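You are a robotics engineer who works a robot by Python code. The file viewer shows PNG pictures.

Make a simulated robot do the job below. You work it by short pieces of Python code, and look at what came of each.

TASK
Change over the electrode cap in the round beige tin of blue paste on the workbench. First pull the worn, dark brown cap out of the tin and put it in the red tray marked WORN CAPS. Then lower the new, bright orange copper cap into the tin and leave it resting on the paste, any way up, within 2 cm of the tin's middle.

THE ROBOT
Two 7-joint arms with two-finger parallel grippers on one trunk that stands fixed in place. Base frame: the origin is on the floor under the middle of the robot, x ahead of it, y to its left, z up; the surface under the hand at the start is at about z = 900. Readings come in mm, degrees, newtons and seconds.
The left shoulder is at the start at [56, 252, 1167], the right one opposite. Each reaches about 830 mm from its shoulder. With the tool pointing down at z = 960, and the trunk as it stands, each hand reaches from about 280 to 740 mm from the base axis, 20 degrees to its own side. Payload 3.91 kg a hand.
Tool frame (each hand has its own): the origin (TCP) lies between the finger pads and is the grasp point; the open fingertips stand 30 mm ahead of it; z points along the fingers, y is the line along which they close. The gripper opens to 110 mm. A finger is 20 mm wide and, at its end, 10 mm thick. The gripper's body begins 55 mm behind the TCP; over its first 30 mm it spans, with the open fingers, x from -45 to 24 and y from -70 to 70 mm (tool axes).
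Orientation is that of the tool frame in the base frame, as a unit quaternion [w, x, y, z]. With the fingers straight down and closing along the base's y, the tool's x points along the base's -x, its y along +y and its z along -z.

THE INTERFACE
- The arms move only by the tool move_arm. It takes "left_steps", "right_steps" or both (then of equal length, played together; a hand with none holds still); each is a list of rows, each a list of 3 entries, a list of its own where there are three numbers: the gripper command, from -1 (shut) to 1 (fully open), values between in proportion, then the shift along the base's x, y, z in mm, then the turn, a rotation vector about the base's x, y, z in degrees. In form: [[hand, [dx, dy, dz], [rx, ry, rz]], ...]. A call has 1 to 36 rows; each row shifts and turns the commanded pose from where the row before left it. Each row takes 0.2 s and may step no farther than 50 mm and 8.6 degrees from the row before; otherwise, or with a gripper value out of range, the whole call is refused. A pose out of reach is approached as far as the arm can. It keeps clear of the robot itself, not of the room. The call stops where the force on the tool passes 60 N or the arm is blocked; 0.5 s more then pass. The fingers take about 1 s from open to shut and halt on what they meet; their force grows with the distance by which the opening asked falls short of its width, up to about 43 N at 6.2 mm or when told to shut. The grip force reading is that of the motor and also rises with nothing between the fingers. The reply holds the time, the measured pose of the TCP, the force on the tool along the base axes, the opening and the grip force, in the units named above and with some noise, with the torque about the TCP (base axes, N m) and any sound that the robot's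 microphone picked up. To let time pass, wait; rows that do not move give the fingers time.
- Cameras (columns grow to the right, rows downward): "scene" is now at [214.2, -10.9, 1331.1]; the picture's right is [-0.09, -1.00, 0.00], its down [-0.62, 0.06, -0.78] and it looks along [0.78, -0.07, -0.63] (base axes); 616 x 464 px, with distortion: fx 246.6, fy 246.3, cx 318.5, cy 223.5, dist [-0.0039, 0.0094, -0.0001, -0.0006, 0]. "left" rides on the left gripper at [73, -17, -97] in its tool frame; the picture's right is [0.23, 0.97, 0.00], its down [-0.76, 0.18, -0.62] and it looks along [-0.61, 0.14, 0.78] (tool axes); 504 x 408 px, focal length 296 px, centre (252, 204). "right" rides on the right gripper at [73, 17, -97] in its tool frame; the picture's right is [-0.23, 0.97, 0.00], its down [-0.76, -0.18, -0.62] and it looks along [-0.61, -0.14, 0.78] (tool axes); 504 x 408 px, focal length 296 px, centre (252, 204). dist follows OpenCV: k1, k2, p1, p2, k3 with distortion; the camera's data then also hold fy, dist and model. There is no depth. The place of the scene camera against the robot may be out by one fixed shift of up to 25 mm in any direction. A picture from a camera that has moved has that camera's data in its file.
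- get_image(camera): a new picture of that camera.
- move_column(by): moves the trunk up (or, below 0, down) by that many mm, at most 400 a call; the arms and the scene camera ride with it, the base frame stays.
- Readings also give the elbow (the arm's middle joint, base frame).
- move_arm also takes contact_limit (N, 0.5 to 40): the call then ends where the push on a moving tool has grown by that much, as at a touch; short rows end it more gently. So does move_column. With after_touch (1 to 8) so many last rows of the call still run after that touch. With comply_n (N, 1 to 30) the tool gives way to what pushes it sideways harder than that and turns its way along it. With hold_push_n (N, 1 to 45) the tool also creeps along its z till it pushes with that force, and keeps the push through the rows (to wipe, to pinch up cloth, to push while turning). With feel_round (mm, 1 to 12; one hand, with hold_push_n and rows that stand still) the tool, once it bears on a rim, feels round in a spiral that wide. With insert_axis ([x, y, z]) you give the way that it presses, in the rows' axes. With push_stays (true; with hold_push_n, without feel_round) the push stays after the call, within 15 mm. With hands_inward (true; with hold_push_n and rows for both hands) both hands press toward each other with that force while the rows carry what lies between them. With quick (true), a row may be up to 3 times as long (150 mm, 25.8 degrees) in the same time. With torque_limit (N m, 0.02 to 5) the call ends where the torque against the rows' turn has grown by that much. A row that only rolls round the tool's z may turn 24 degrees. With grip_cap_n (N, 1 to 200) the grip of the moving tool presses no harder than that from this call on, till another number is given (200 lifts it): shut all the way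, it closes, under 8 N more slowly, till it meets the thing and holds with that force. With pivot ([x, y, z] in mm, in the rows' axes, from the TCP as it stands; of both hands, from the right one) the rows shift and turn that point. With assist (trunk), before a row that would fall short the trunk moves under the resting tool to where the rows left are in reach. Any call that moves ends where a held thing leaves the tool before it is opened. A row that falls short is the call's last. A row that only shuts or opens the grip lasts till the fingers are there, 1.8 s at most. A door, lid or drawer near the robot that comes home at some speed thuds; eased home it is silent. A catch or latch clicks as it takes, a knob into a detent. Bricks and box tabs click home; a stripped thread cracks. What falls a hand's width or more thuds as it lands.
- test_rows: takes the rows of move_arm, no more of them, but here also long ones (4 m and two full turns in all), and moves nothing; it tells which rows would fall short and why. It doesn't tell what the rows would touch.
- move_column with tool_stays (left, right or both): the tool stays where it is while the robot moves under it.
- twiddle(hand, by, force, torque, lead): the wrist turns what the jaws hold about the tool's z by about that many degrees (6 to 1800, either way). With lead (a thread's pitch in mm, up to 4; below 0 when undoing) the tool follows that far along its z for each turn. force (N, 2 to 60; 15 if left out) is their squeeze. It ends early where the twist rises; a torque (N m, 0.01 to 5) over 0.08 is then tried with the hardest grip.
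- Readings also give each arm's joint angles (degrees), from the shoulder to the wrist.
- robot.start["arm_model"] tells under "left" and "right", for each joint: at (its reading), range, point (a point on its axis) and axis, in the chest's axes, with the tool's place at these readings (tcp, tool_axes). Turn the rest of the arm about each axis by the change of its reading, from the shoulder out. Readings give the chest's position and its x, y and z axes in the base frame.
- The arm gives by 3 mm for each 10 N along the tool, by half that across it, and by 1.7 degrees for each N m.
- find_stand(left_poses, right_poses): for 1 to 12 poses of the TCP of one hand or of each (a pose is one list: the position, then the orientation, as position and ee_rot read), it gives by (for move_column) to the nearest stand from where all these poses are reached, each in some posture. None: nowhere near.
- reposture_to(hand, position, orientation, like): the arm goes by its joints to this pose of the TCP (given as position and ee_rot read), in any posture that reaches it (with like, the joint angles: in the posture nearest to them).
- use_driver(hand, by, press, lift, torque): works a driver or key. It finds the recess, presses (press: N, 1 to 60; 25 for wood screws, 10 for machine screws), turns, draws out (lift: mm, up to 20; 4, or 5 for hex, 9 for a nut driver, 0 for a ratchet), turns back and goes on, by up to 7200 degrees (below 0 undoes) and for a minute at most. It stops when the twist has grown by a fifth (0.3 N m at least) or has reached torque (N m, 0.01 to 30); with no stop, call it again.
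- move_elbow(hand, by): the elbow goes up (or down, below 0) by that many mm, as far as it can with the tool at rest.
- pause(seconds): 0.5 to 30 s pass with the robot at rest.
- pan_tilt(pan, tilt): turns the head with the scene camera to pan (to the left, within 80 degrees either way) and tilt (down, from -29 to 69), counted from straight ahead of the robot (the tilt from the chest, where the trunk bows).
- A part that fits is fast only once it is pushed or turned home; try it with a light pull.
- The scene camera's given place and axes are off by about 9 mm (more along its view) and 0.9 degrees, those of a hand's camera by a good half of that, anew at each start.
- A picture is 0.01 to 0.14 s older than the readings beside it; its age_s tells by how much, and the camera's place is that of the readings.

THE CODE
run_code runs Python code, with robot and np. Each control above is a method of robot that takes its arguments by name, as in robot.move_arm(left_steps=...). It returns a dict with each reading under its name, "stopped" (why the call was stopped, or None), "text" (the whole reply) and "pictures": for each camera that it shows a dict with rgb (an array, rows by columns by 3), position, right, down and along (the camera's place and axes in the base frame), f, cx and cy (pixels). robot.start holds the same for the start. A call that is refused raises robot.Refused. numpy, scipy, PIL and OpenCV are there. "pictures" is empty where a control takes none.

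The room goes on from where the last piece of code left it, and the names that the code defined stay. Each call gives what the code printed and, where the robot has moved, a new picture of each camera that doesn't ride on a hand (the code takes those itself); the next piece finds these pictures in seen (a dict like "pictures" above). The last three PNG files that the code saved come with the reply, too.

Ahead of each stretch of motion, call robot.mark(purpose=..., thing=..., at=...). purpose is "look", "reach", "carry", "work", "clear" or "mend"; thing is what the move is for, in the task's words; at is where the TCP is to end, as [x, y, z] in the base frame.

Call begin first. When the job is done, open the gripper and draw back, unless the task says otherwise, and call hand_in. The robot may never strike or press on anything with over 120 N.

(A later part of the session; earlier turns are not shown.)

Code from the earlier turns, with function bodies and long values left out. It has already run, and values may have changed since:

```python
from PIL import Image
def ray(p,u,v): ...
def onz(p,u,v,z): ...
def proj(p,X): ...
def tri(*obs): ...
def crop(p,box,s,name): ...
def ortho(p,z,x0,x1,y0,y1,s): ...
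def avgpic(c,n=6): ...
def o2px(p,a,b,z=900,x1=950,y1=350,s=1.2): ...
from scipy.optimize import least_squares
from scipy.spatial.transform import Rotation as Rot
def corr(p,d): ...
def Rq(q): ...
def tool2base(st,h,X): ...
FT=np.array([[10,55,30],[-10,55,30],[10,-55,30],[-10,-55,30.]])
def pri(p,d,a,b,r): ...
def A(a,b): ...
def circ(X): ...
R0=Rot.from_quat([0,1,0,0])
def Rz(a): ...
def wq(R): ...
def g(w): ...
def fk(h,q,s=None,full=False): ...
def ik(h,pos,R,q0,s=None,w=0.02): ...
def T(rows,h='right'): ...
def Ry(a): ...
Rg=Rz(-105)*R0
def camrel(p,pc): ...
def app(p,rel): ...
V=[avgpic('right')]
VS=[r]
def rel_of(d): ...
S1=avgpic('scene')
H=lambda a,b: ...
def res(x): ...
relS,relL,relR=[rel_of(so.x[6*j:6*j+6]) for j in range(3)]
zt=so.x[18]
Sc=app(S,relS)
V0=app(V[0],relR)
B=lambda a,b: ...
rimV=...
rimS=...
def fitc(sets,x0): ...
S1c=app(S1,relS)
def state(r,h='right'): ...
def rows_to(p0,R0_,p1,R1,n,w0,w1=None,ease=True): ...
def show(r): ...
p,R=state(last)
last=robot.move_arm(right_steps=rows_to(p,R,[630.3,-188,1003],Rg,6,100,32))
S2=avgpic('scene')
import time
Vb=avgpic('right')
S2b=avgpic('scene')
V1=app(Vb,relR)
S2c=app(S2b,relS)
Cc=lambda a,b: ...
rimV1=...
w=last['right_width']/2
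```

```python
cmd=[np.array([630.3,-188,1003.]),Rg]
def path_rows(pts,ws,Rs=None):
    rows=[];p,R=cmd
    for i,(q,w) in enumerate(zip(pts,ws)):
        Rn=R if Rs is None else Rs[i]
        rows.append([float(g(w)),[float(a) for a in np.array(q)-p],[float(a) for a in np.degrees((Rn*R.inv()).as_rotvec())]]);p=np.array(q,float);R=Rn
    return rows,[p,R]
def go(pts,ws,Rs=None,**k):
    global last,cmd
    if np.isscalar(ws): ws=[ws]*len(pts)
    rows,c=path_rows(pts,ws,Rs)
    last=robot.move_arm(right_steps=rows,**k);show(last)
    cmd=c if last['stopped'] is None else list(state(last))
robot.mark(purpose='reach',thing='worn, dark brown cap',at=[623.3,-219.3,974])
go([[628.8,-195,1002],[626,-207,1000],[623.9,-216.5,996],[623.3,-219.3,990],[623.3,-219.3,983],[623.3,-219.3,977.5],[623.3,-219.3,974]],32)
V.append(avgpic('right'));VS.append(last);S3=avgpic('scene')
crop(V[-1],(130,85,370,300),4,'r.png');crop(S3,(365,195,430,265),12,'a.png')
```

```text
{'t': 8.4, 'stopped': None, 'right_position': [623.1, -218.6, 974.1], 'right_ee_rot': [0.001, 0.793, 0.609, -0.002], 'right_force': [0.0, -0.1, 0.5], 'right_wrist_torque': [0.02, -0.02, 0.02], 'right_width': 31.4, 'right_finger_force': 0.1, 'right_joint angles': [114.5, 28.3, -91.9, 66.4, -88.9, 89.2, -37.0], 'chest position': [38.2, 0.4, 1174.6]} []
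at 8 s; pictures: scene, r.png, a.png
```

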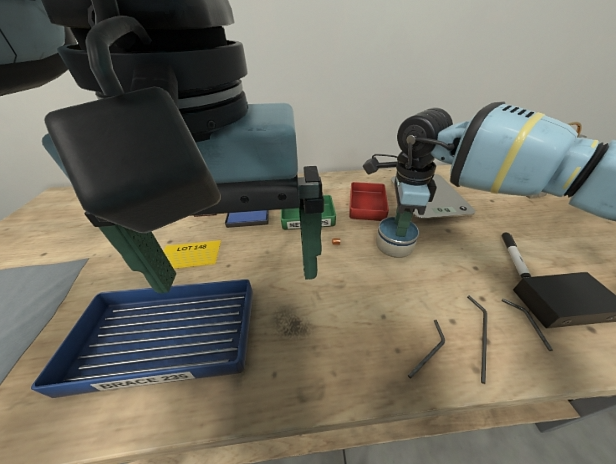

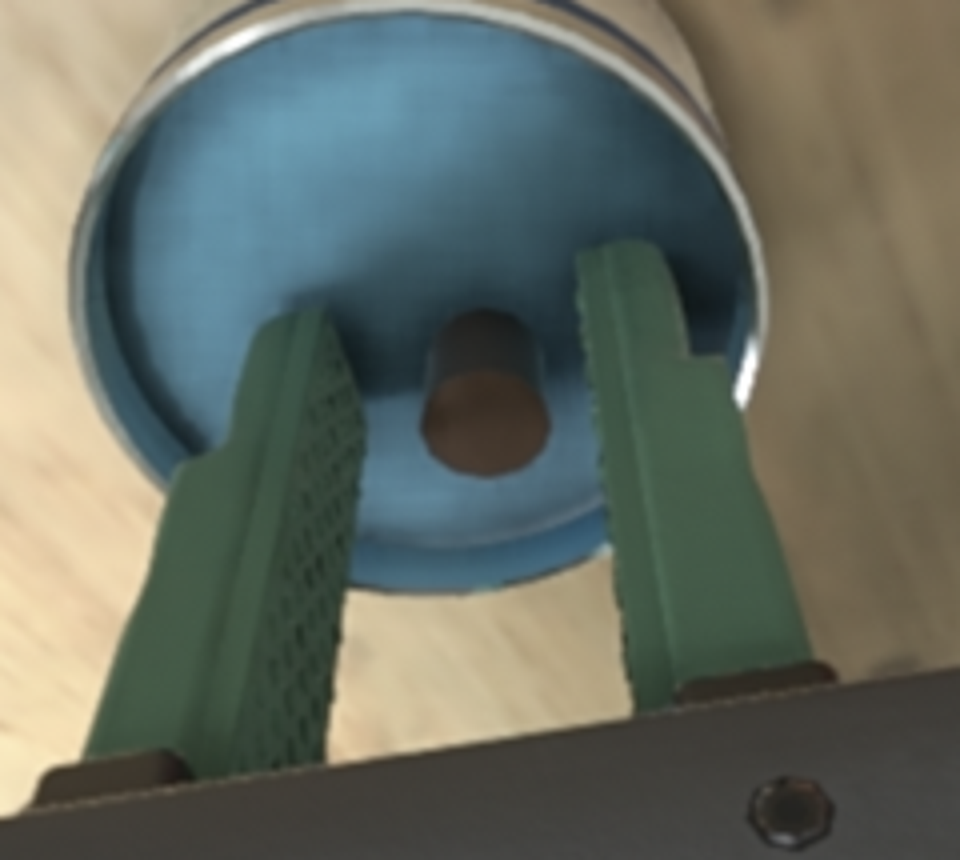

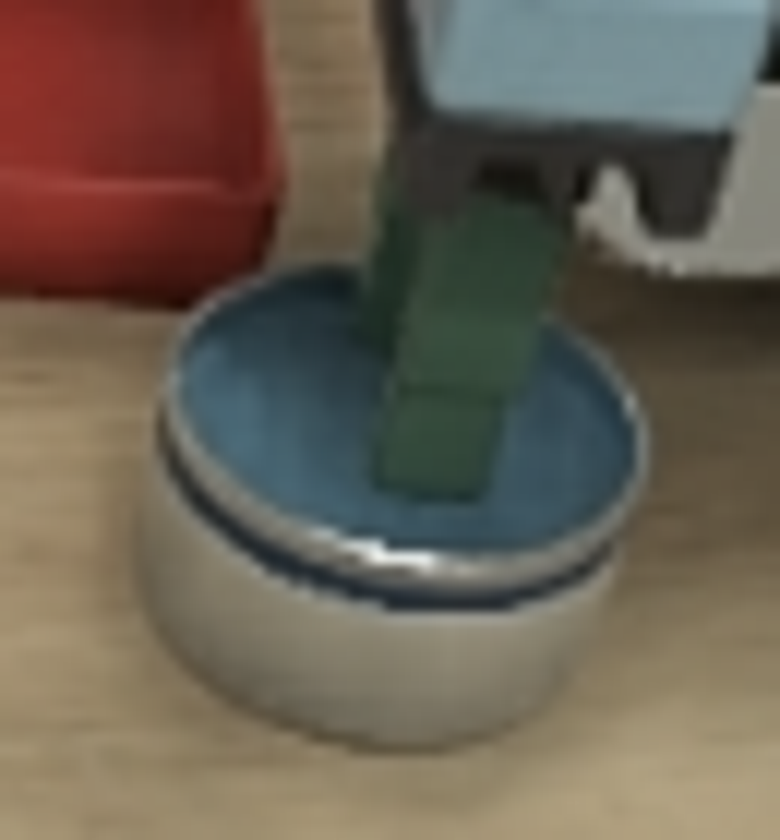

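```python
robot.mark(purpose='work',thing='worn, dark brown cap',at=[623.3,-219.3,1000])
go([cmd[0]],0,grip_cap_n=25)
if 10<last['right_width']<20:
    b=cmd[0].copy()
    go([b+[0,0,d] for d in (2,5,9,13,17,21,26)],0,contact_limit=12)
V.append(avgpic('right'));VS.append(last);S3=avgpic('scene')
crop(V[-1],(0,0,504,408),2,'r.png');crop(S3,(355,185,440,265),10,'a.png')
```

```text
{'t': 9.6, 'stopped': None, 'right_position': [623.1, -218.5, 974.2], 'right_ee_rot': [0.001, 0.793, 0.61, -0.003], 'right_force': [-0.6, -1.3, -0.4], 'right_wrist_torque': [0.02, 0.0, 0.0], 'right_width': 15.3, 'right_finger_force': 25.1, 'right_joint angles': [114.5, 28.3, -91.9, 66.4, -88.9, 89.2, -37.0], 'chest position': [38.1, 0.5, 1174.6]} []
{'t': 11.5, 'stopped': None, 'right_position': [624.2, -218.2, 999.9], 'right_ee_rot': [0.0, 0.792, 0.61, -0.003], 'right_force': [-0.1, 0.6, -0.4], 'right_wrist_torque': [-0.02, 0.02, 0.0], 'right_width': 15.3, 'right_finger_force': 25.4, 'right_joint angles': [116.6, 27.9, -91.0, 65.6, -87.9, 91.7, -37.4], 'chest position': [38.2, 0.5, 1174.6]} []
at 12 s; pictures: scene, r.png, a.png
```

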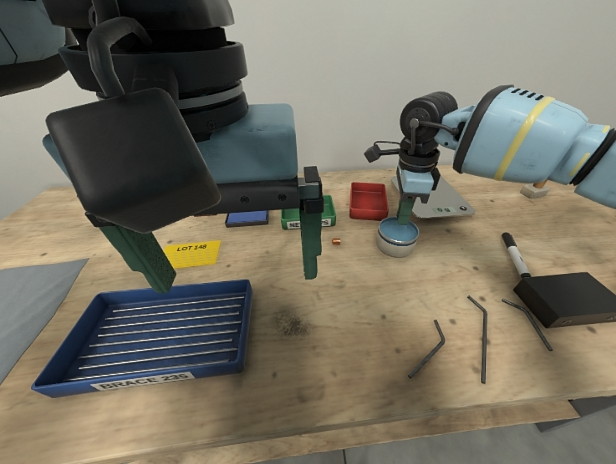

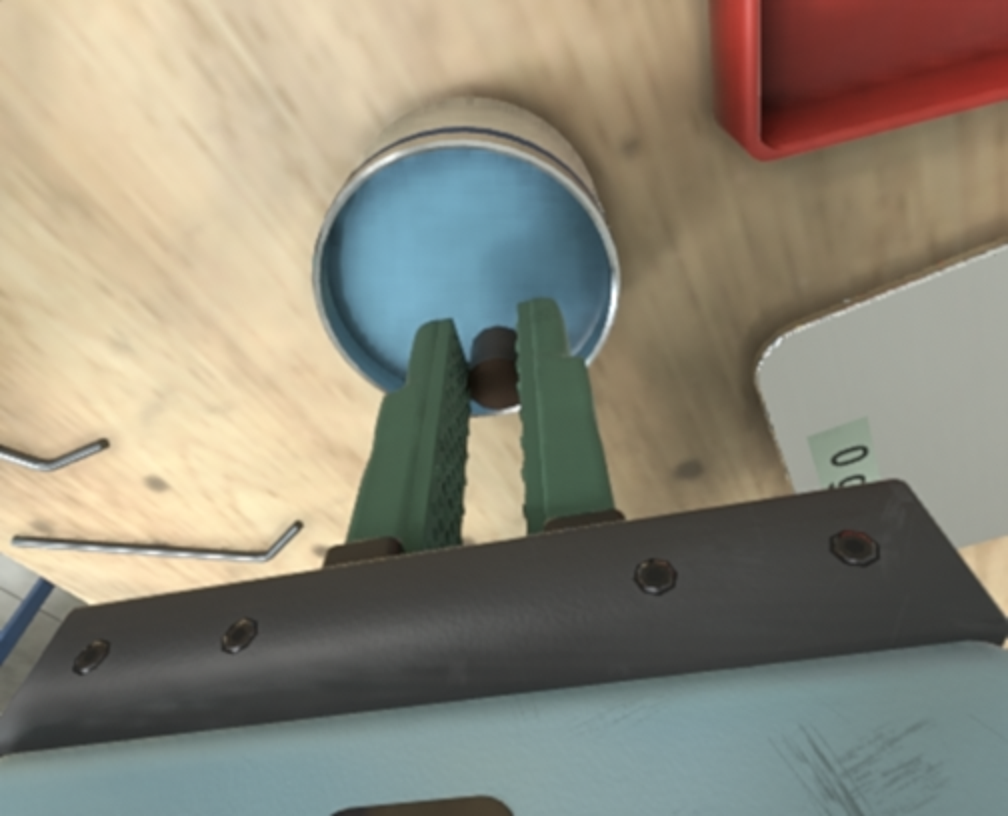

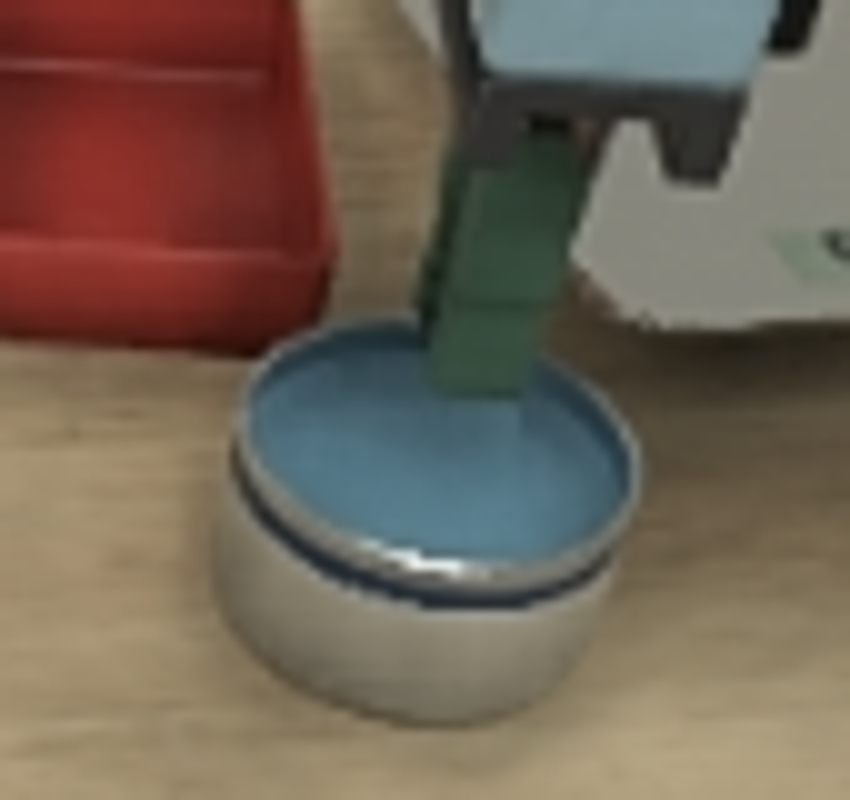

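```python
from scipy.interpolate import CubicSpline,PchipInterpolator
from scipy.spatial.transform import Slerp
ax=np.array([0.972,-0.236,0]);side=np.array([0.236,0.972,0])
def tiltR(t,R=Rg): return Rot.from_rotvec(-np.radians(t)*np.array([0.15,0.989,0]))*R
def bez(Pn,s):
    Pn=[np.array(p,float) for p in Pn]
    while len(Pn)>1: Pn=[a+(b-a)*s for a,b in zip(Pn,Pn[1:])]
    return Pn[0]
def sm(s): s=np.clip(s,0,1);return 3*s*s-2*s**3
tip0=cmd[0]+cmd[1].apply([0,0,30])
tipA=np.array([762,-185,935.]);tipB=np.array([766,-186,914.])
n=9;ss=[0.5*s+0.5*sm(s) for s in np.arange(1,n+1)/n]
tips=[bez([tip0,tip0+[40,10,14],tipA+[-22,0,50],tipA],s) for s in ss]
Rs=[tiltR(25*min(1,s/0.85)) for s in ss]
pts=[t-R.apply([0,0,30]) for t,R in zip(tips,Rs)]
rows,_=path_rows(pts+[tipB-Rs[-1].apply([0,0,30])],[0]*(n+1),Rs+[Rs[-1]])
T(rows);print(np.array(tips))
R=Rs[-1];tcp=tipB-R.apply([0,0,30])
for nm,X in dict(tipout=[10,-23,30],tipout2=[-10,-23,30],step=[0,-29,9],fing=[0,-31,-5],body=[-45,-70,-55],body2=[24,-70,-55],body3=[-24,-58,-55],cap=[0,-8,33]).items(): print(nm,tcp+R.apply(X))
print(ik('right',tcp,R,np.array(last['right_joint angles']),last))
```

```text
every row is in reach
[[ 632.6 -216.9  972.8]
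 [ 647.1 -213.   975.9]
 [ 666.1 -207.6  978. ]
 [ 688.1 -201.5  977.8]
 [ 710.4 -195.4  974.3]
 [ 730.4 -190.4  967. ]
 [ 746.  -187.   956.7]
 [ 756.4 -185.4  945.1]
 [ 762.  -185.   935. ]]
tipout [ 748.4 -170.7  904.8]
tipout2 [ 743.4 -190.   903.9]
step [ 731.9 -177.6  920.8]
fing [ 724.3 -176.2  932.7]
body [ 658.1 -207.   959.5]
body2 [ 675.3 -140.3  962.7]
body3 [ 673.8 -189.6  965.5]
cap [ 760.3 -184.2  907.9]
(array([ 110.9,   10.7,  -96.4,   37.8, -102.2,   63.6,  -43.4]), np.float64(0.013055262858255774))
at 12 s; pictures: scene
```

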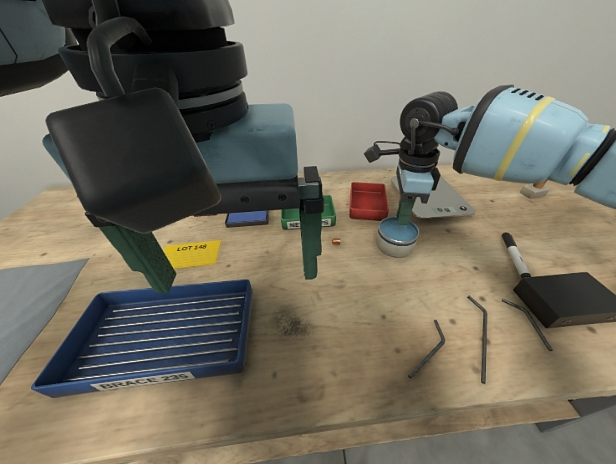

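```python
robot.mark(purpose='carry',thing='worn, dark brown cap',at=[float(a) for a in tcp])
go(pts,0,Rs)
V.append(avgpic('right'));VS.append(last);S3=avgpic('scene')
crop(V[-1],(0,0,504,408),2,'r.png');crop(S3,(320,150,450,265),7,'a.png')
```

```text
{'t': 13.8, 'stopped': None, 'right_position': [750.9, -183.3, 964.4], 'right_ee_rot': [0.157, 0.774, 0.596, 0.148], 'right_force': [0.6, -0.1, -1.2], 'right_wrist_torque': [-0.01, -0.04, -0.03], 'right_width': 15.3, 'right_finger_force': 25.4, 'right_joint angles': [112.0, 12.0, -93.6, 40.8, -104.5, 66.8, -42.5], 'chest position': [38.1, 0.3, 1174.7]} []
at 14 s; pictures: scene, r.png, a.png
```

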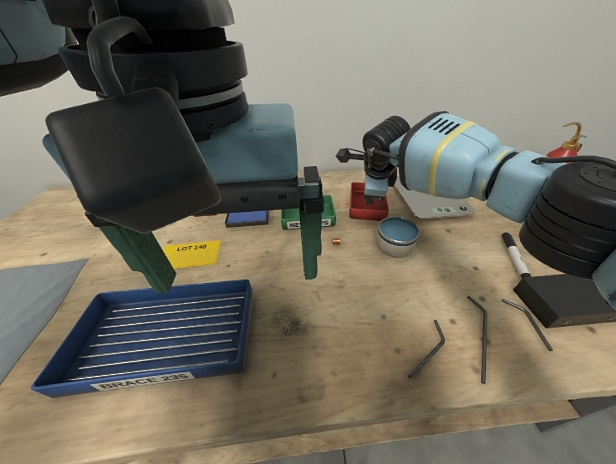

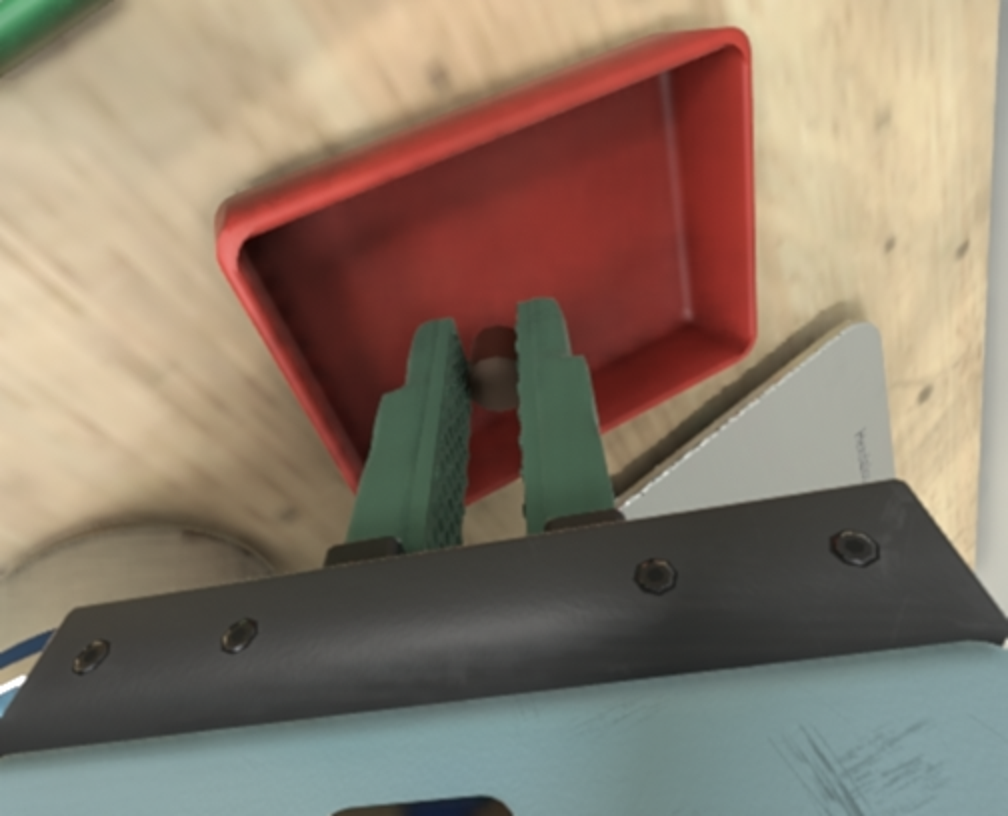

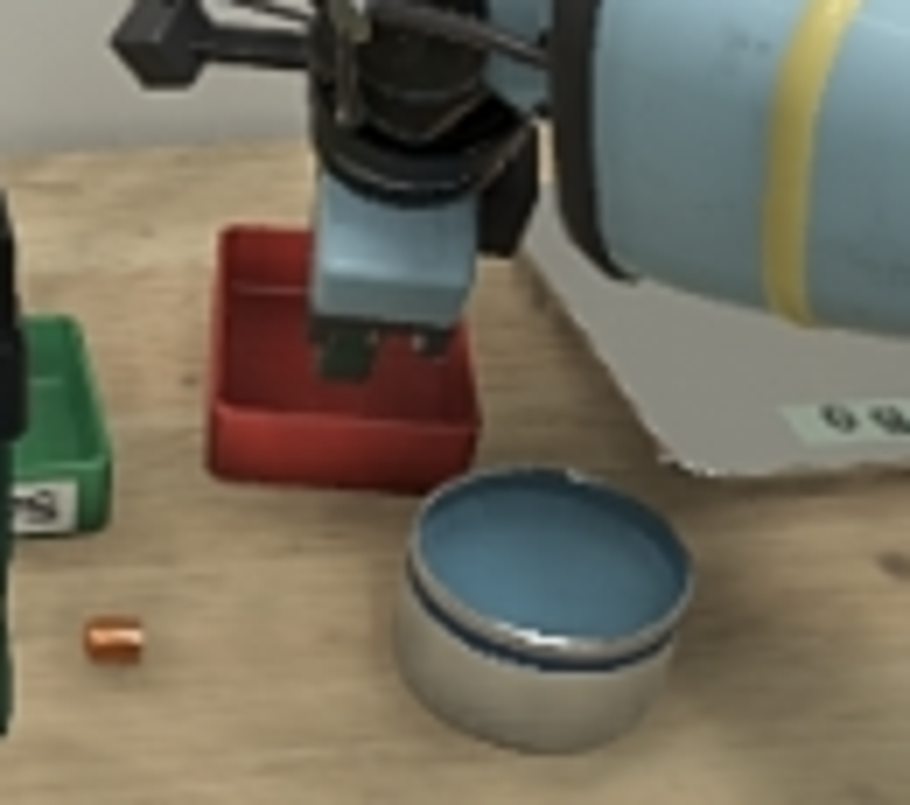

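```python
Lp=avgpic('left',12);S3=avgpic('scene',12)
crop(Lp,(260,275,335,310),14,'l.png');crop(S3,(180,195,280,235),11,'a.png')
Lq=app(Lp,relL)
print(onz(Lq,285.5,291.5,zt),onz(Lq,312.5,294.5,zt))
crop(V[-1],(100,0,390,140),4,'r.png')
```

```text
[787.7 233.5 898.2] [785.1 292.3 898.2]
at 14 s; pictures: l.png, a.png, r.png
```

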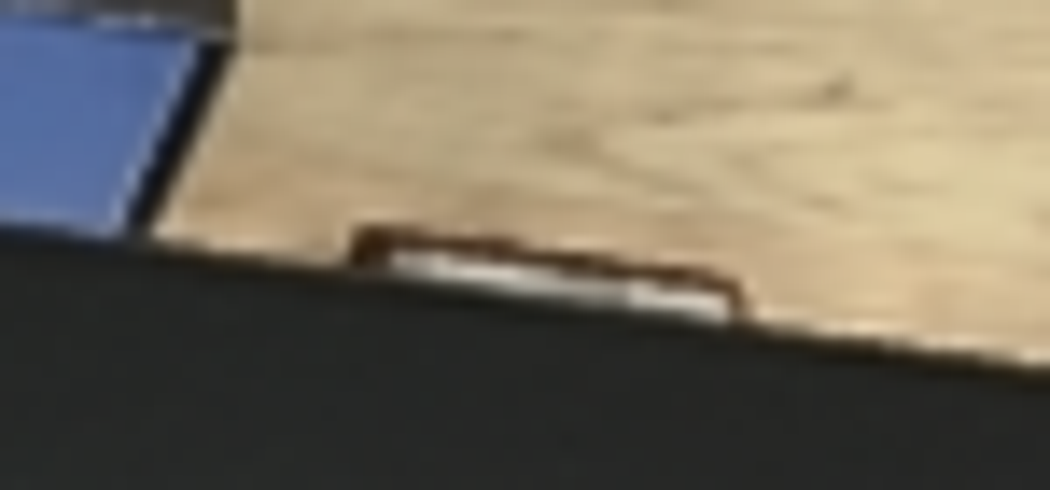

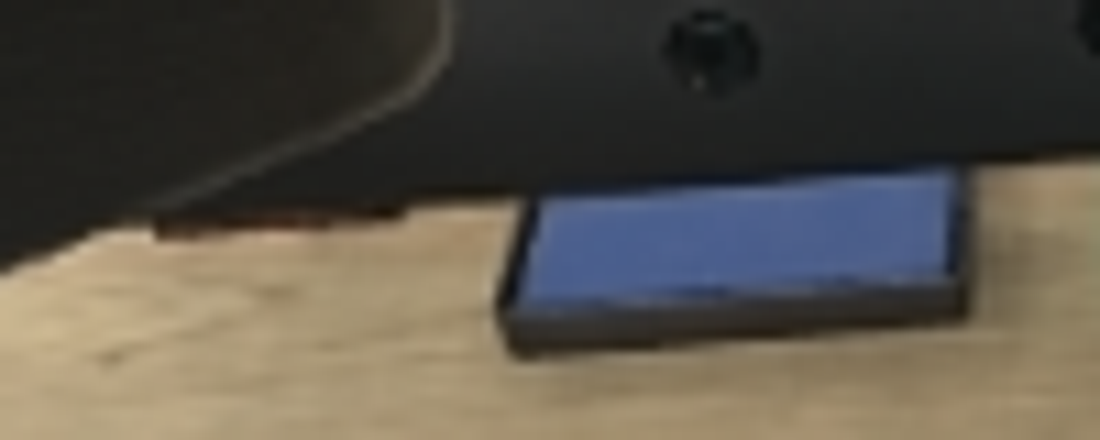

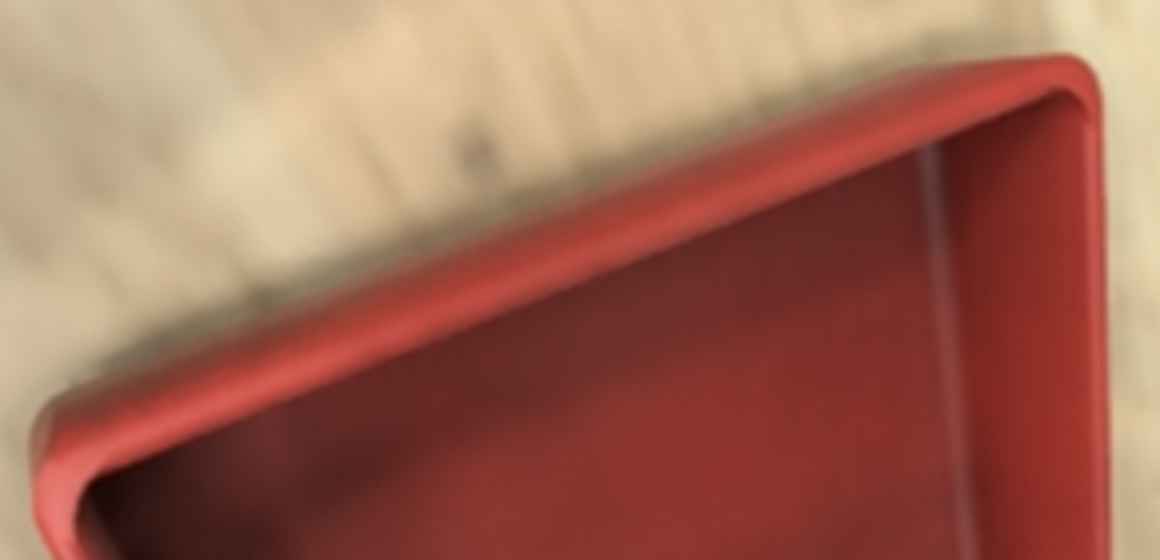

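```python
robot.mark(purpose='carry',thing='worn, dark brown cap',at=[float(a) for a in tcp])
b=cmd[0].copy();e=tcp+[0,0,-1.0]
go([b+(e-b)*s for s in (0.2,0.42,0.64,0.85,1)],0,contact_limit=5)
print(state(last)[0]+state(last)[1].apply([0,0,30]))
if last['stopped'] is None:
    robot.mark(purpose='clear',thing='worn, dark brown cap',at=[735,-178,995])
    go([cmd[0]],25)
V.append(avgpic('right'));VS.append(last);S3=avgpic('scene');Lp=avgpic('left',10)
crop(V[-1],(0,0,504,408),2,'r.png')
Image.fromarray(np.hstack([ortho(app(Lp,relL),zt+8,607,667,-106,-46,8),ortho(app(S3,relS),zt+8,607,667,-106,-46,8)])).save('l.png')
```

```text
{'t': 15.3, 'stopped': None, 'right_position': [753.6, -184.2, 941.0], 'right_ee_rot': [0.157, 0.774, 0.596, 0.148], 'right_force': [-0.3, 1.2, -0.8], 'right_wrist_torque': [0.02, 0.01, 0.0], 'right_width': 15.3, 'right_finger_force': 25.4, 'right_joint angles': [110.0, 10.2, -93.7, 36.8, -104.6, 64.5, -44.0], 'chest position': [38.1, 0.4, 1174.7]} []
[ 766.1 -186.2  913.8]
{'t': 15.8, 'stopped': None, 'right_position': [753.3, -183.9, 941.2], 'right_ee_rot': [0.157, 0.774, 0.596, 0.148], 'right_force': [-1.4, -0.2, 1.9], 'right_wrist_torque': [0.03, 0.02, -0.03], 'right_width': 25.4, 'right_finger_force': 0.0, 'right_joint angles': [110.0, 10.1, -93.7, 36.8, -104.6, 64.6, -44.1], 'chest position': [38.0, 0.5, 1174.7]} []
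at 16 s; pictures: scene, r.png, l.png
```

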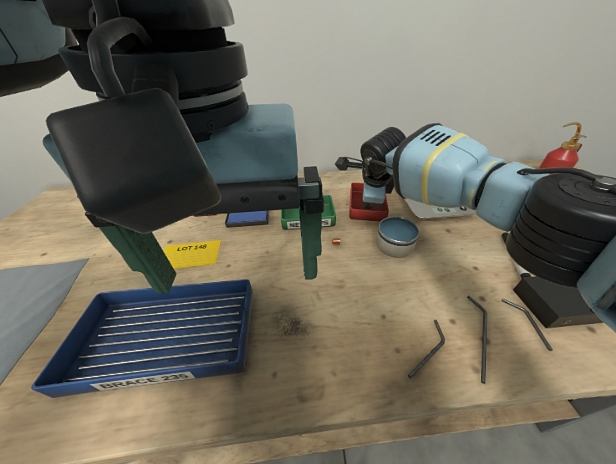

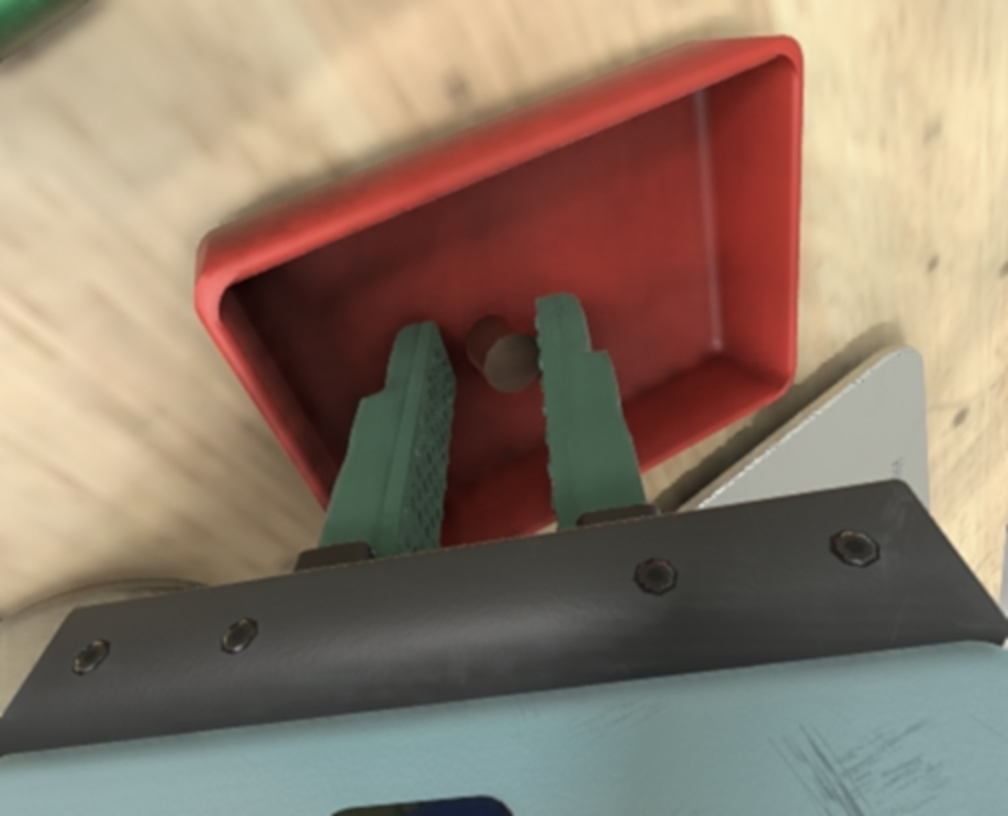

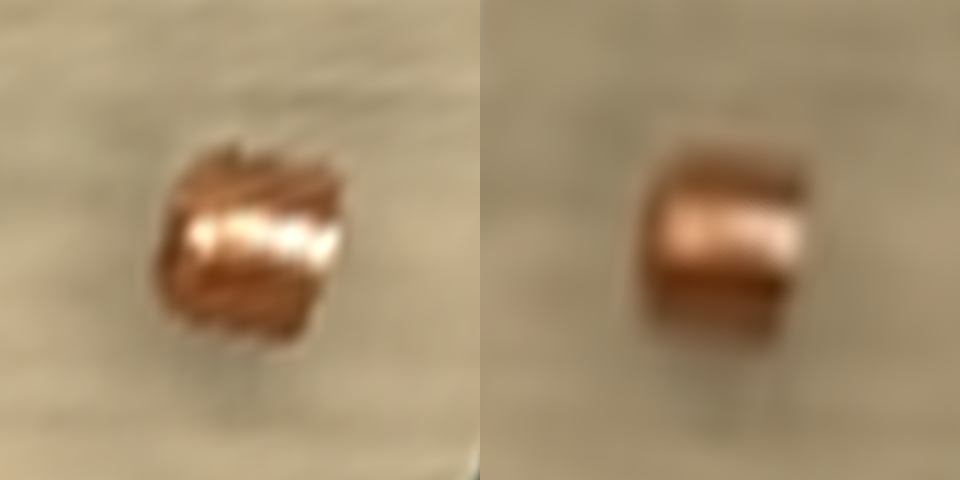

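```python
Rn=Rz(-98)*R0
tip0=cmd[0]+cmd[1].apply([0,0,30]);Rt=cmd[1]
t1=[tip0+np.array([-0.3,0.06,1])*d for d in (5,15,32)]
n=9;ss=[0.6*s+0.4*sm(s) for s in np.arange(1,n+1)/n]
tE=np.array([636.5,-77,940.])
t2=[bez([t1[-1],t1[-1]+[-14,4,48],tE+[5,-5,60],tE],s) for s in ss]
sl=Slerp([0,1],Rot.concatenate([Rt,Rn]))
Rs=[Rt]*3+[sl(min(1,s/0.9)) for s in ss]
pts=[t-R.apply([0,0,30]) for t,R in zip(t1+t2,Rs)]
ws=[25]*3+[25,30,35,40,40,40,40,40,40]
print(np.array(t1+t2));rows,_=path_rows(pts,ws,Rs);tx=robot.test_rows(right_steps=rows)['text'];print(tx)
if 'every row' in tx:
    robot.mark(purpose='reach',thing='new, bright orange copper cap',at=[636.5,-77,931])
    go(pts,ws,Rs)
V.append(avgpic('right'));VS.append(last);S3=avgpic('scene')
crop(V[-1],(0,0,504,408),2,'r.png');crop(S3,(300,160,430,265),7,'a.png')
```

```text
[[ 764.5 -185.7  918. ]
 [ 761.5 -185.1  928. ]
 [ 756.4 -184.1  945. ]
 [ 751.4 -181.4  955.8]
 [ 741.  -173.5  967.2]
 [ 724.7 -159.6  976.7]
 [ 704.1 -141.1  982.2]
 [ 682.2 -120.7  982.4]
 [ 662.5 -102.1  976.9]
 [ 647.8  -88.   966.5]
 [ 639.5  -79.9  953.2]
 [ 636.5  -77.   940. ]]
every row is in reach
{'t': 18.6, 'stopped': None, 'right_position': [639.0, -76.6, 970.4], 'right_ee_rot': [0.004, 0.755, 0.656, -0.002], 'right_force': [-0.4, -0.3, 0.4], 'right_wrist_torque': [-0.01, 0.0, 0.0], 'right_width': 40.0, 'right_finger_force': 0.2, 'right_joint angles': [113.0, 6.6, -89.8, 49.0, -91.1, 89.8, -39.6], 'chest position': [38.2, 0.4, 1174.6]} []
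at 19 s; pictures: scene, r.png, a.png
```

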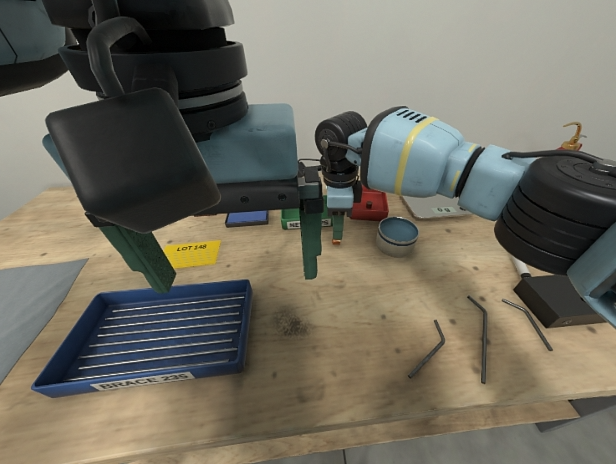

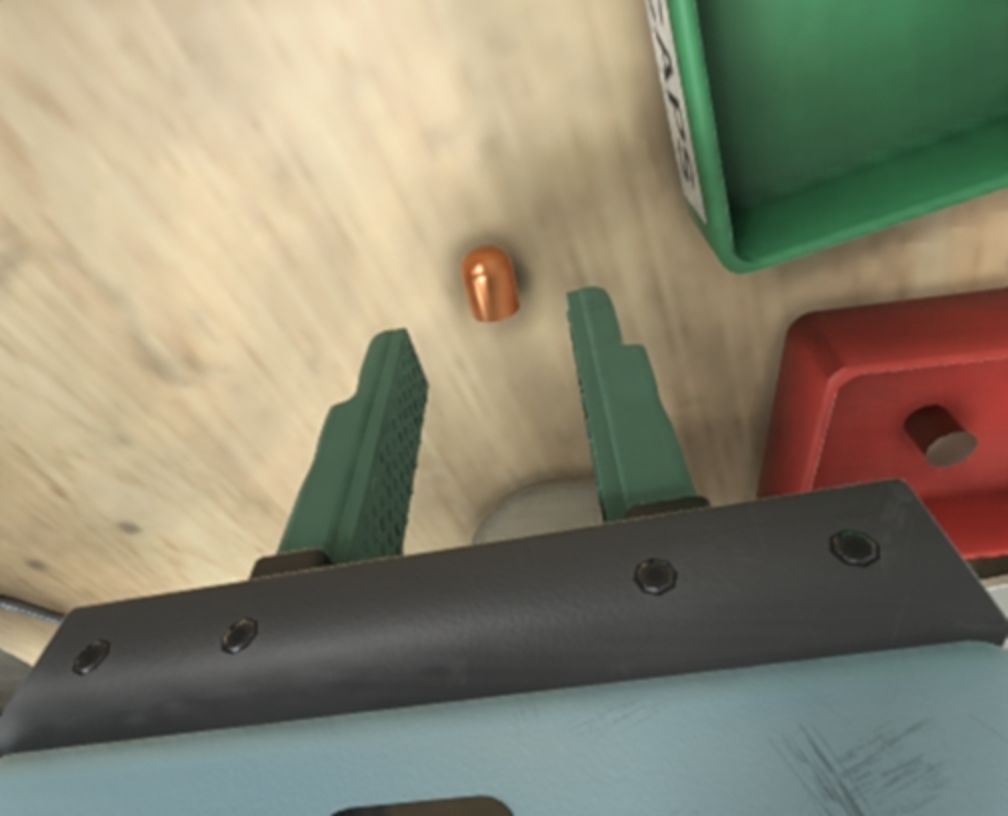

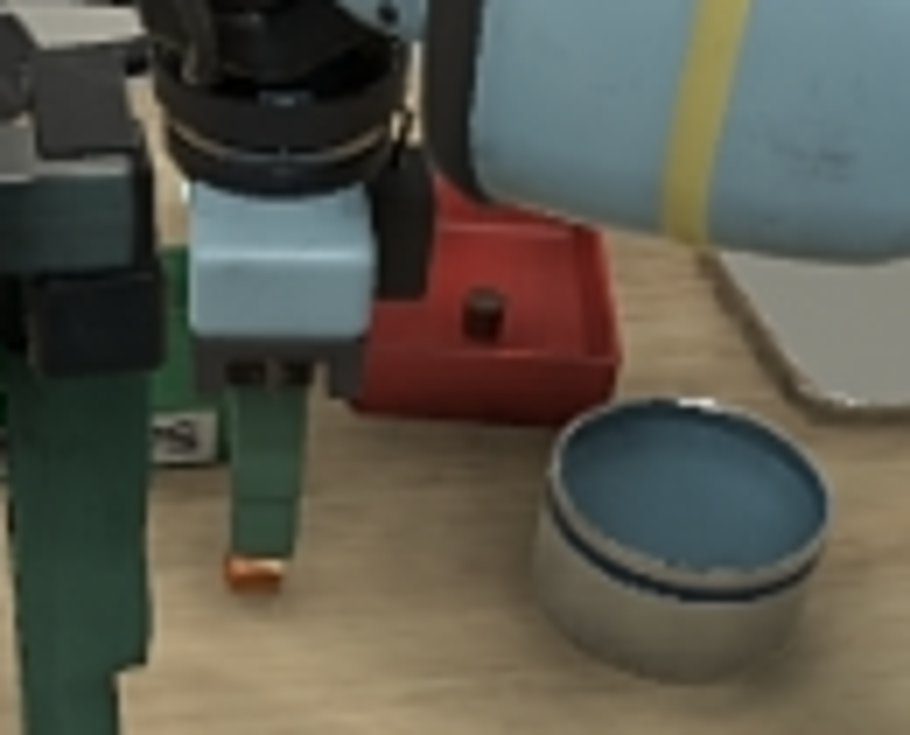

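```python
Vn=app(V[-1],relR)
print(tri((Vn,*H(490,283)),(Sc,335.8,240.8),(app(Lp,relL),128.5,215.5)),onz(Vn,*H(490,283),zt+8))
Image.fromarray(ortho(Vn,zt+8,607,667,-106,-46,12)).save('r.png')
```

```text
(array([637.1, -77. , 905.8]), [0.18, 0.63, 0.57]) [637.2 -77.  906.2]
at 19 s; pictures: r.png
```

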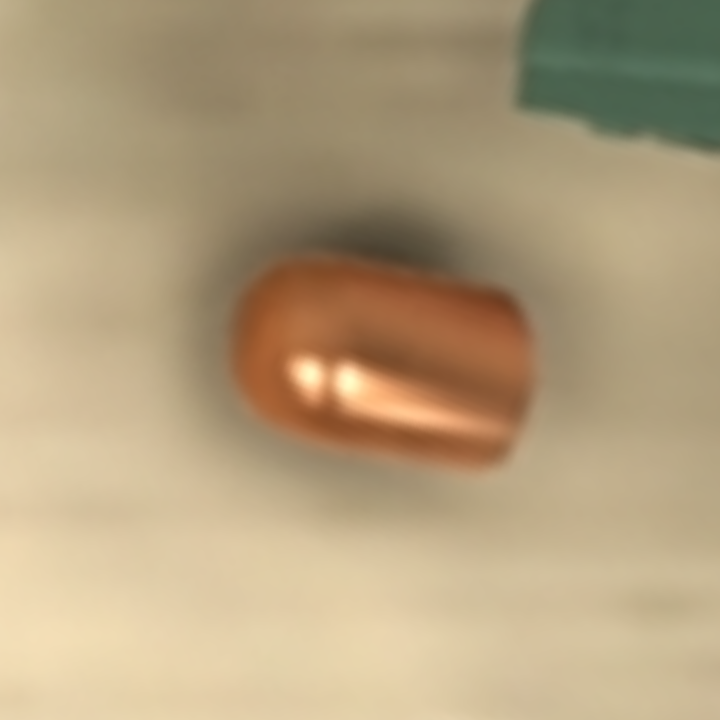

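```python
Rn2=Rz(-100)*R0
b=cmd[0].copy();e=np.array([635.3,-78.2,931.5]);sl=Slerp([0,1],Rot.concatenate([cmd[1],Rn2]))
ss=(0.12,0.35,0.6,0.8,0.93,1)
robot.mark(purpose='reach',thing='new, bright orange copper cap',at=[636.8,-78,931.5])
go([b+(e-b)*s for s in ss],[40,38,34,34,34,34],[sl(min(1,s/0.8)) for s in ss],contact_limit=6)
V.append(avgpic('right'));VS.append(last);S3=avgpic('scene')
crop(V[-1],(130,85,370,300),4,'r.png')
Vn=app(V[-1],relR)
Image.fromarray(ortho(Vn,zt+6,607,667,-106,-46,12)).save('l.png')
```

```text
{'t': 20.7, 'stopped': None, 'right_position': [635.9, -78.6, 930.8], 'right_ee_rot': [0.004, 0.763, 0.646, -0.002], 'right_force': [0.4, -0.1, -0.4], 'right_wrist_torque': [0.0, 0.01, 0.0], 'right_width': 34.3, 'right_finger_force': 0.1, 'right_joint angles': [109.7, 6.8, -90.9, 49.2, -92.5, 86.4, -37.9], 'chest position': [38.2, 0.5, 1174.6]} []
at 21 s; pictures: scene, r.png, l.png
```

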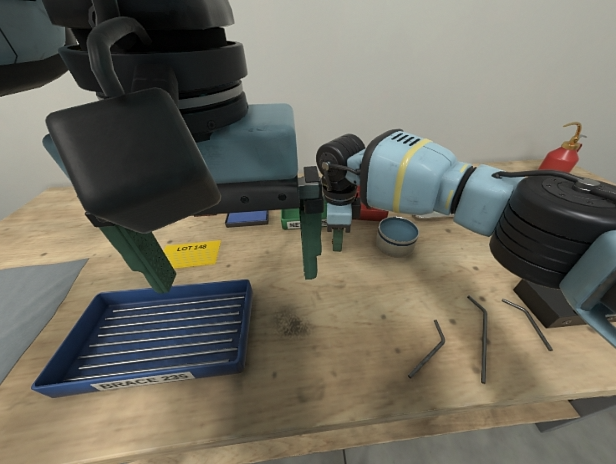

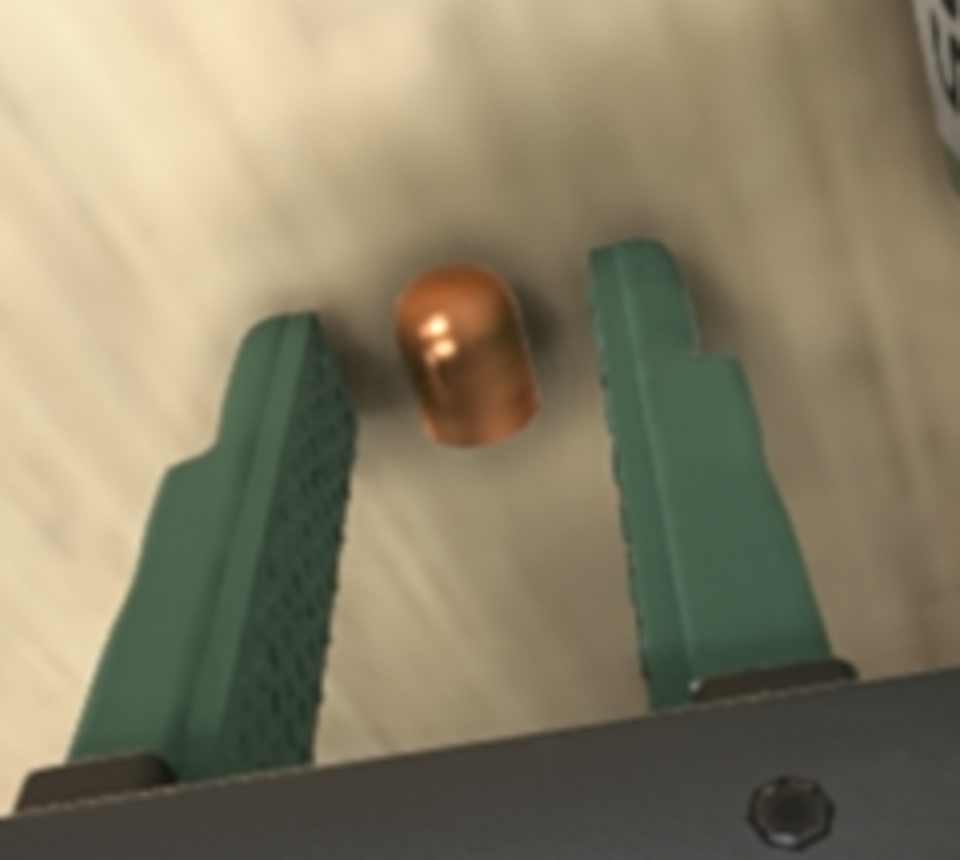

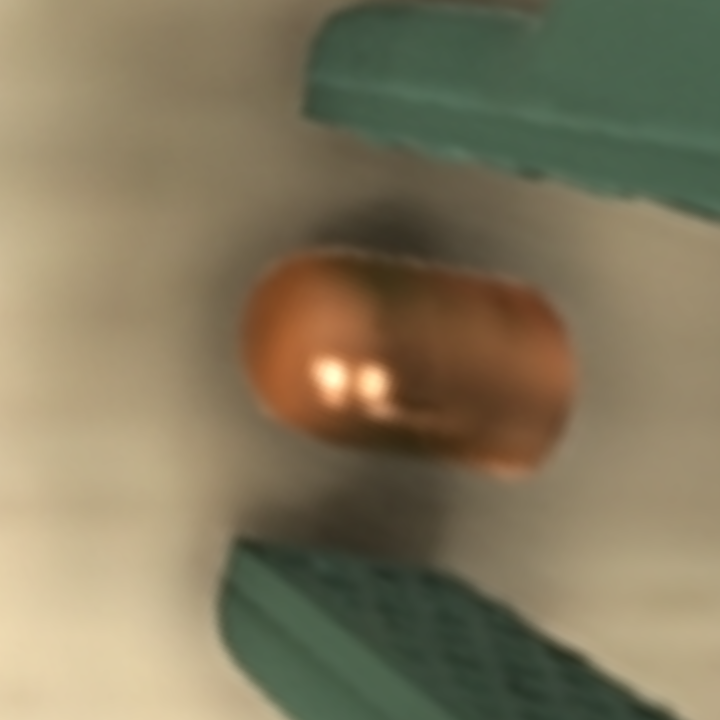

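```python
go([cmd[0]],0,grip_cap_n=20)
if 12<last['right_width']<19:
    robot.mark(purpose='carry',thing='new, bright orange copper cap',at=[618.5,-215.3,972.5])
    b=cmd[0].copy();e=np.array([618.3,-215.8,988.])
    n=11;ss=[0.4*s+0.6*sm(s) for s in np.arange(1,n+1)/n]
    pts=[bez([b,b+[0,0,105],e+[0,12,45],e],s) for s in ss];print(np.array(pts))
    go(pts,0)
V.append(avgpic('right'));VS.append(last);S3=avgpic('scene')
crop(V[-1],(0,0,504,408),2,'r.png');crop(S3,(320,160,450,265),7,'a.png')
Vn=app(V[-1],relR)
Image.fromarray(ortho(Vn,947.5,558.5,678.5,-275.3,-155.3,6)).save('l.png')
```

```text
{'t': 22.5, 'stopped': None, 'right_position': [635.8, -78.5, 930.7], 'right_ee_rot': [0.004, 0.763, 0.646, -0.002], 'right_force': [-0.5, -0.7, 1.1], 'right_wrist_torque': [0.02, 0.01, 0.05], 'right_width': 14.5, 'right_finger_force': 21.0, 'right_joint angles': [109.7, 6.8, -90.9, 49.2, -92.6, 86.4, -37.9], 'chest position': [38.1, 0.5, 1174.6]} []
[[ 635.2  -79.1  946.5]
 [ 634.6  -83.6  965.9]
 [ 633.2  -93.7  985.5]
 [ 631.1 -109.9 1001.9]
 [ 628.3 -131.  1012.9]
 [ 625.3 -154.2 1017.6]
 [ 622.5 -176.2 1016.4]
 [ 620.4 -194.1 1010.9]
 [ 619.  -206.4 1002.8]
 [ 618.4 -213.2  994.5]
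 [ 618.3 -215.8  988. ]]
{'t': 25.1, 'stopped': None, 'right_position': [618.3, -215.3, 989.5], 'right_ee_rot': [0.003, 0.763, 0.646, -0.001], 'right_force': [0.1, -0.5, 0.0], 'right_wrist_torque': [-0.05, 0.03, -0.01], 'right_width': 14.5, 'right_finger_force': 20.7, 'right_joint angles': [114.2, 28.9, -88.4, 68.3, -90.7, 91.9, -41.1], 'chest position': [38.1, 0.4, 1174.6]} []
at 25 s; pictures: scene, r.png, a.png, l.png
```

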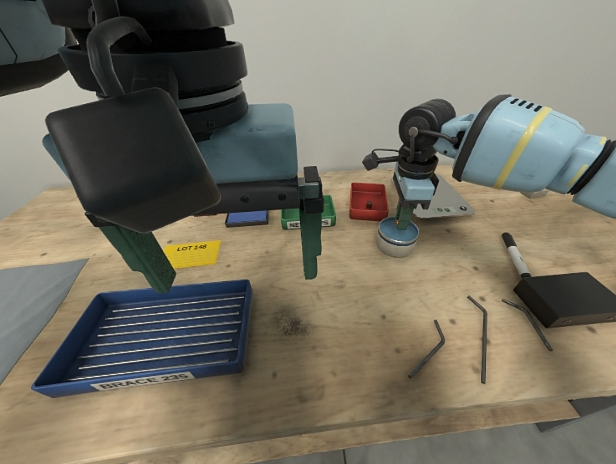

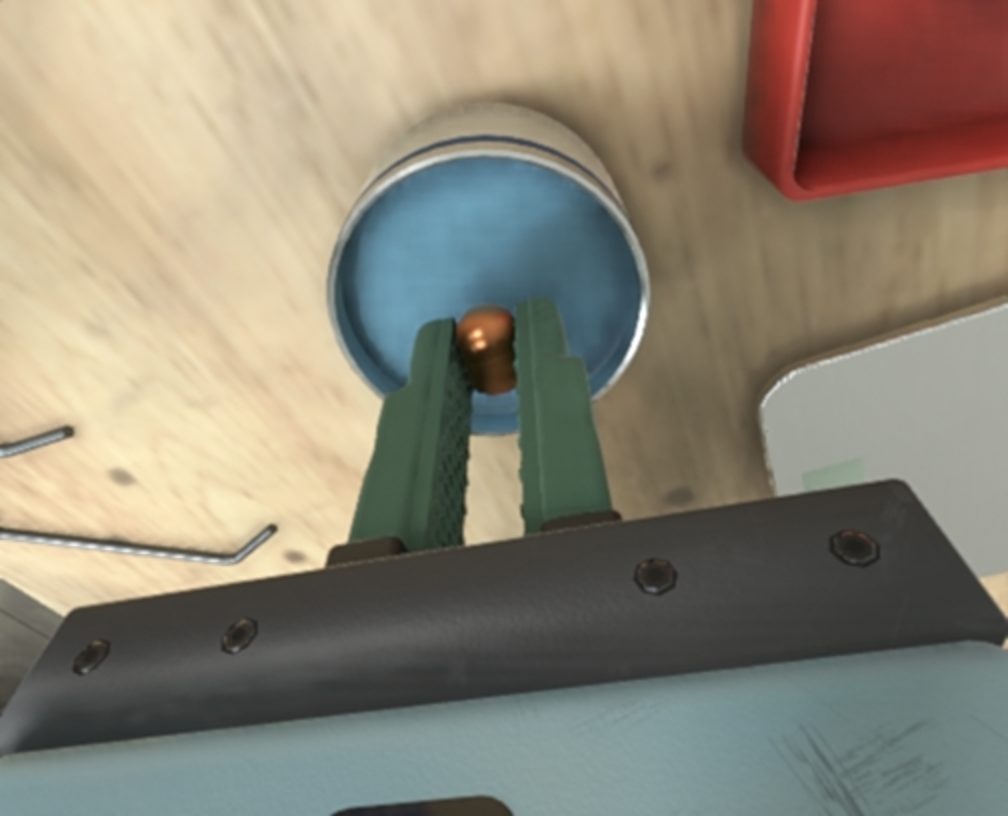

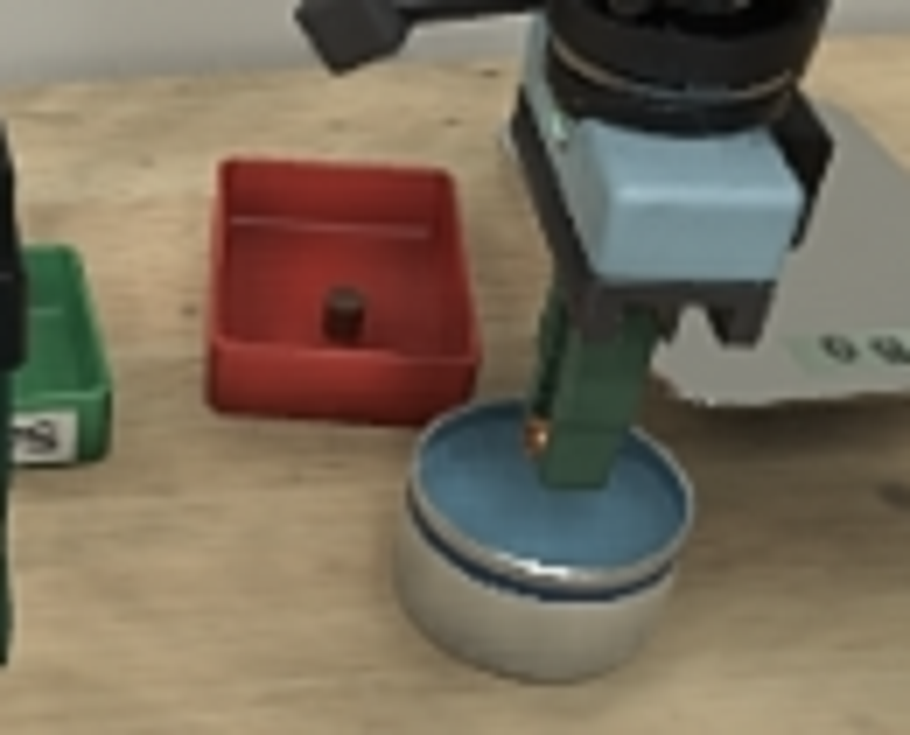

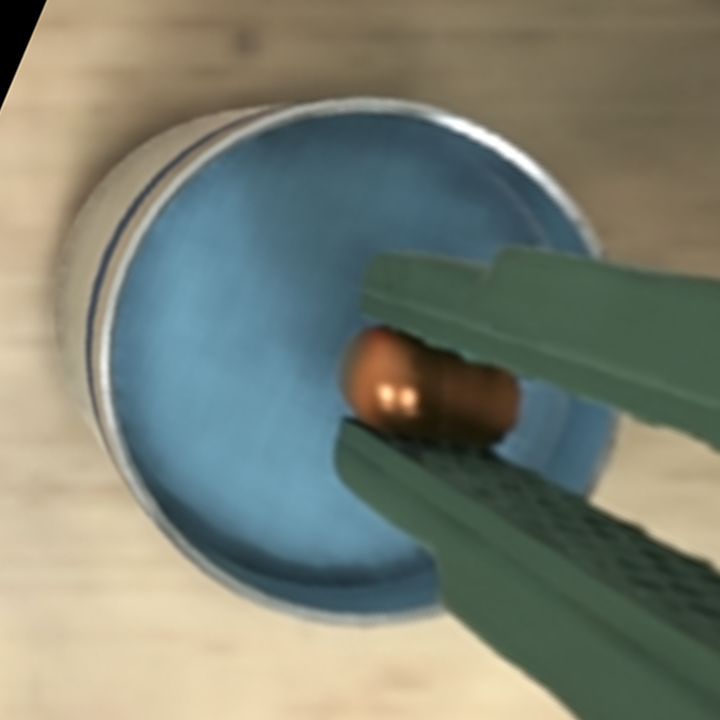

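```python
b=cmd[0].copy()
go([[618.5,-215.8,z] for z in (984,980,977,975,974,973,972.2,971.4,970.6,970)],0,contact_limit=2.5)
V.append(avgpic('right'));VS.append(last);S3=avgpic('scene')
crop(V[-1],(130,65,370,280),4,'r.png');crop(S3,(365,195,430,265),12,'a.png')
```

```text
{'t': 27.4, 'stopped': None, 'right_position': [618.3, -215.8, 970.9], 'right_ee_rot': [0.005, 0.764, 0.646, -0.001], 'right_force': [-0.1, -0.2, 2.1], 'right_wrist_torque': [-0.02, -0.01, 0.01], 'right_width': 14.5, 'right_finger_force': 20.8, 'right_joint angles': [112.5, 28.8, -88.9, 68.3, -91.6, 90.2, -41.0], 'chest position': [37.9, 0.5, 1174.7]} []
at 27 s; pictures: scene, r.png, a.png
```

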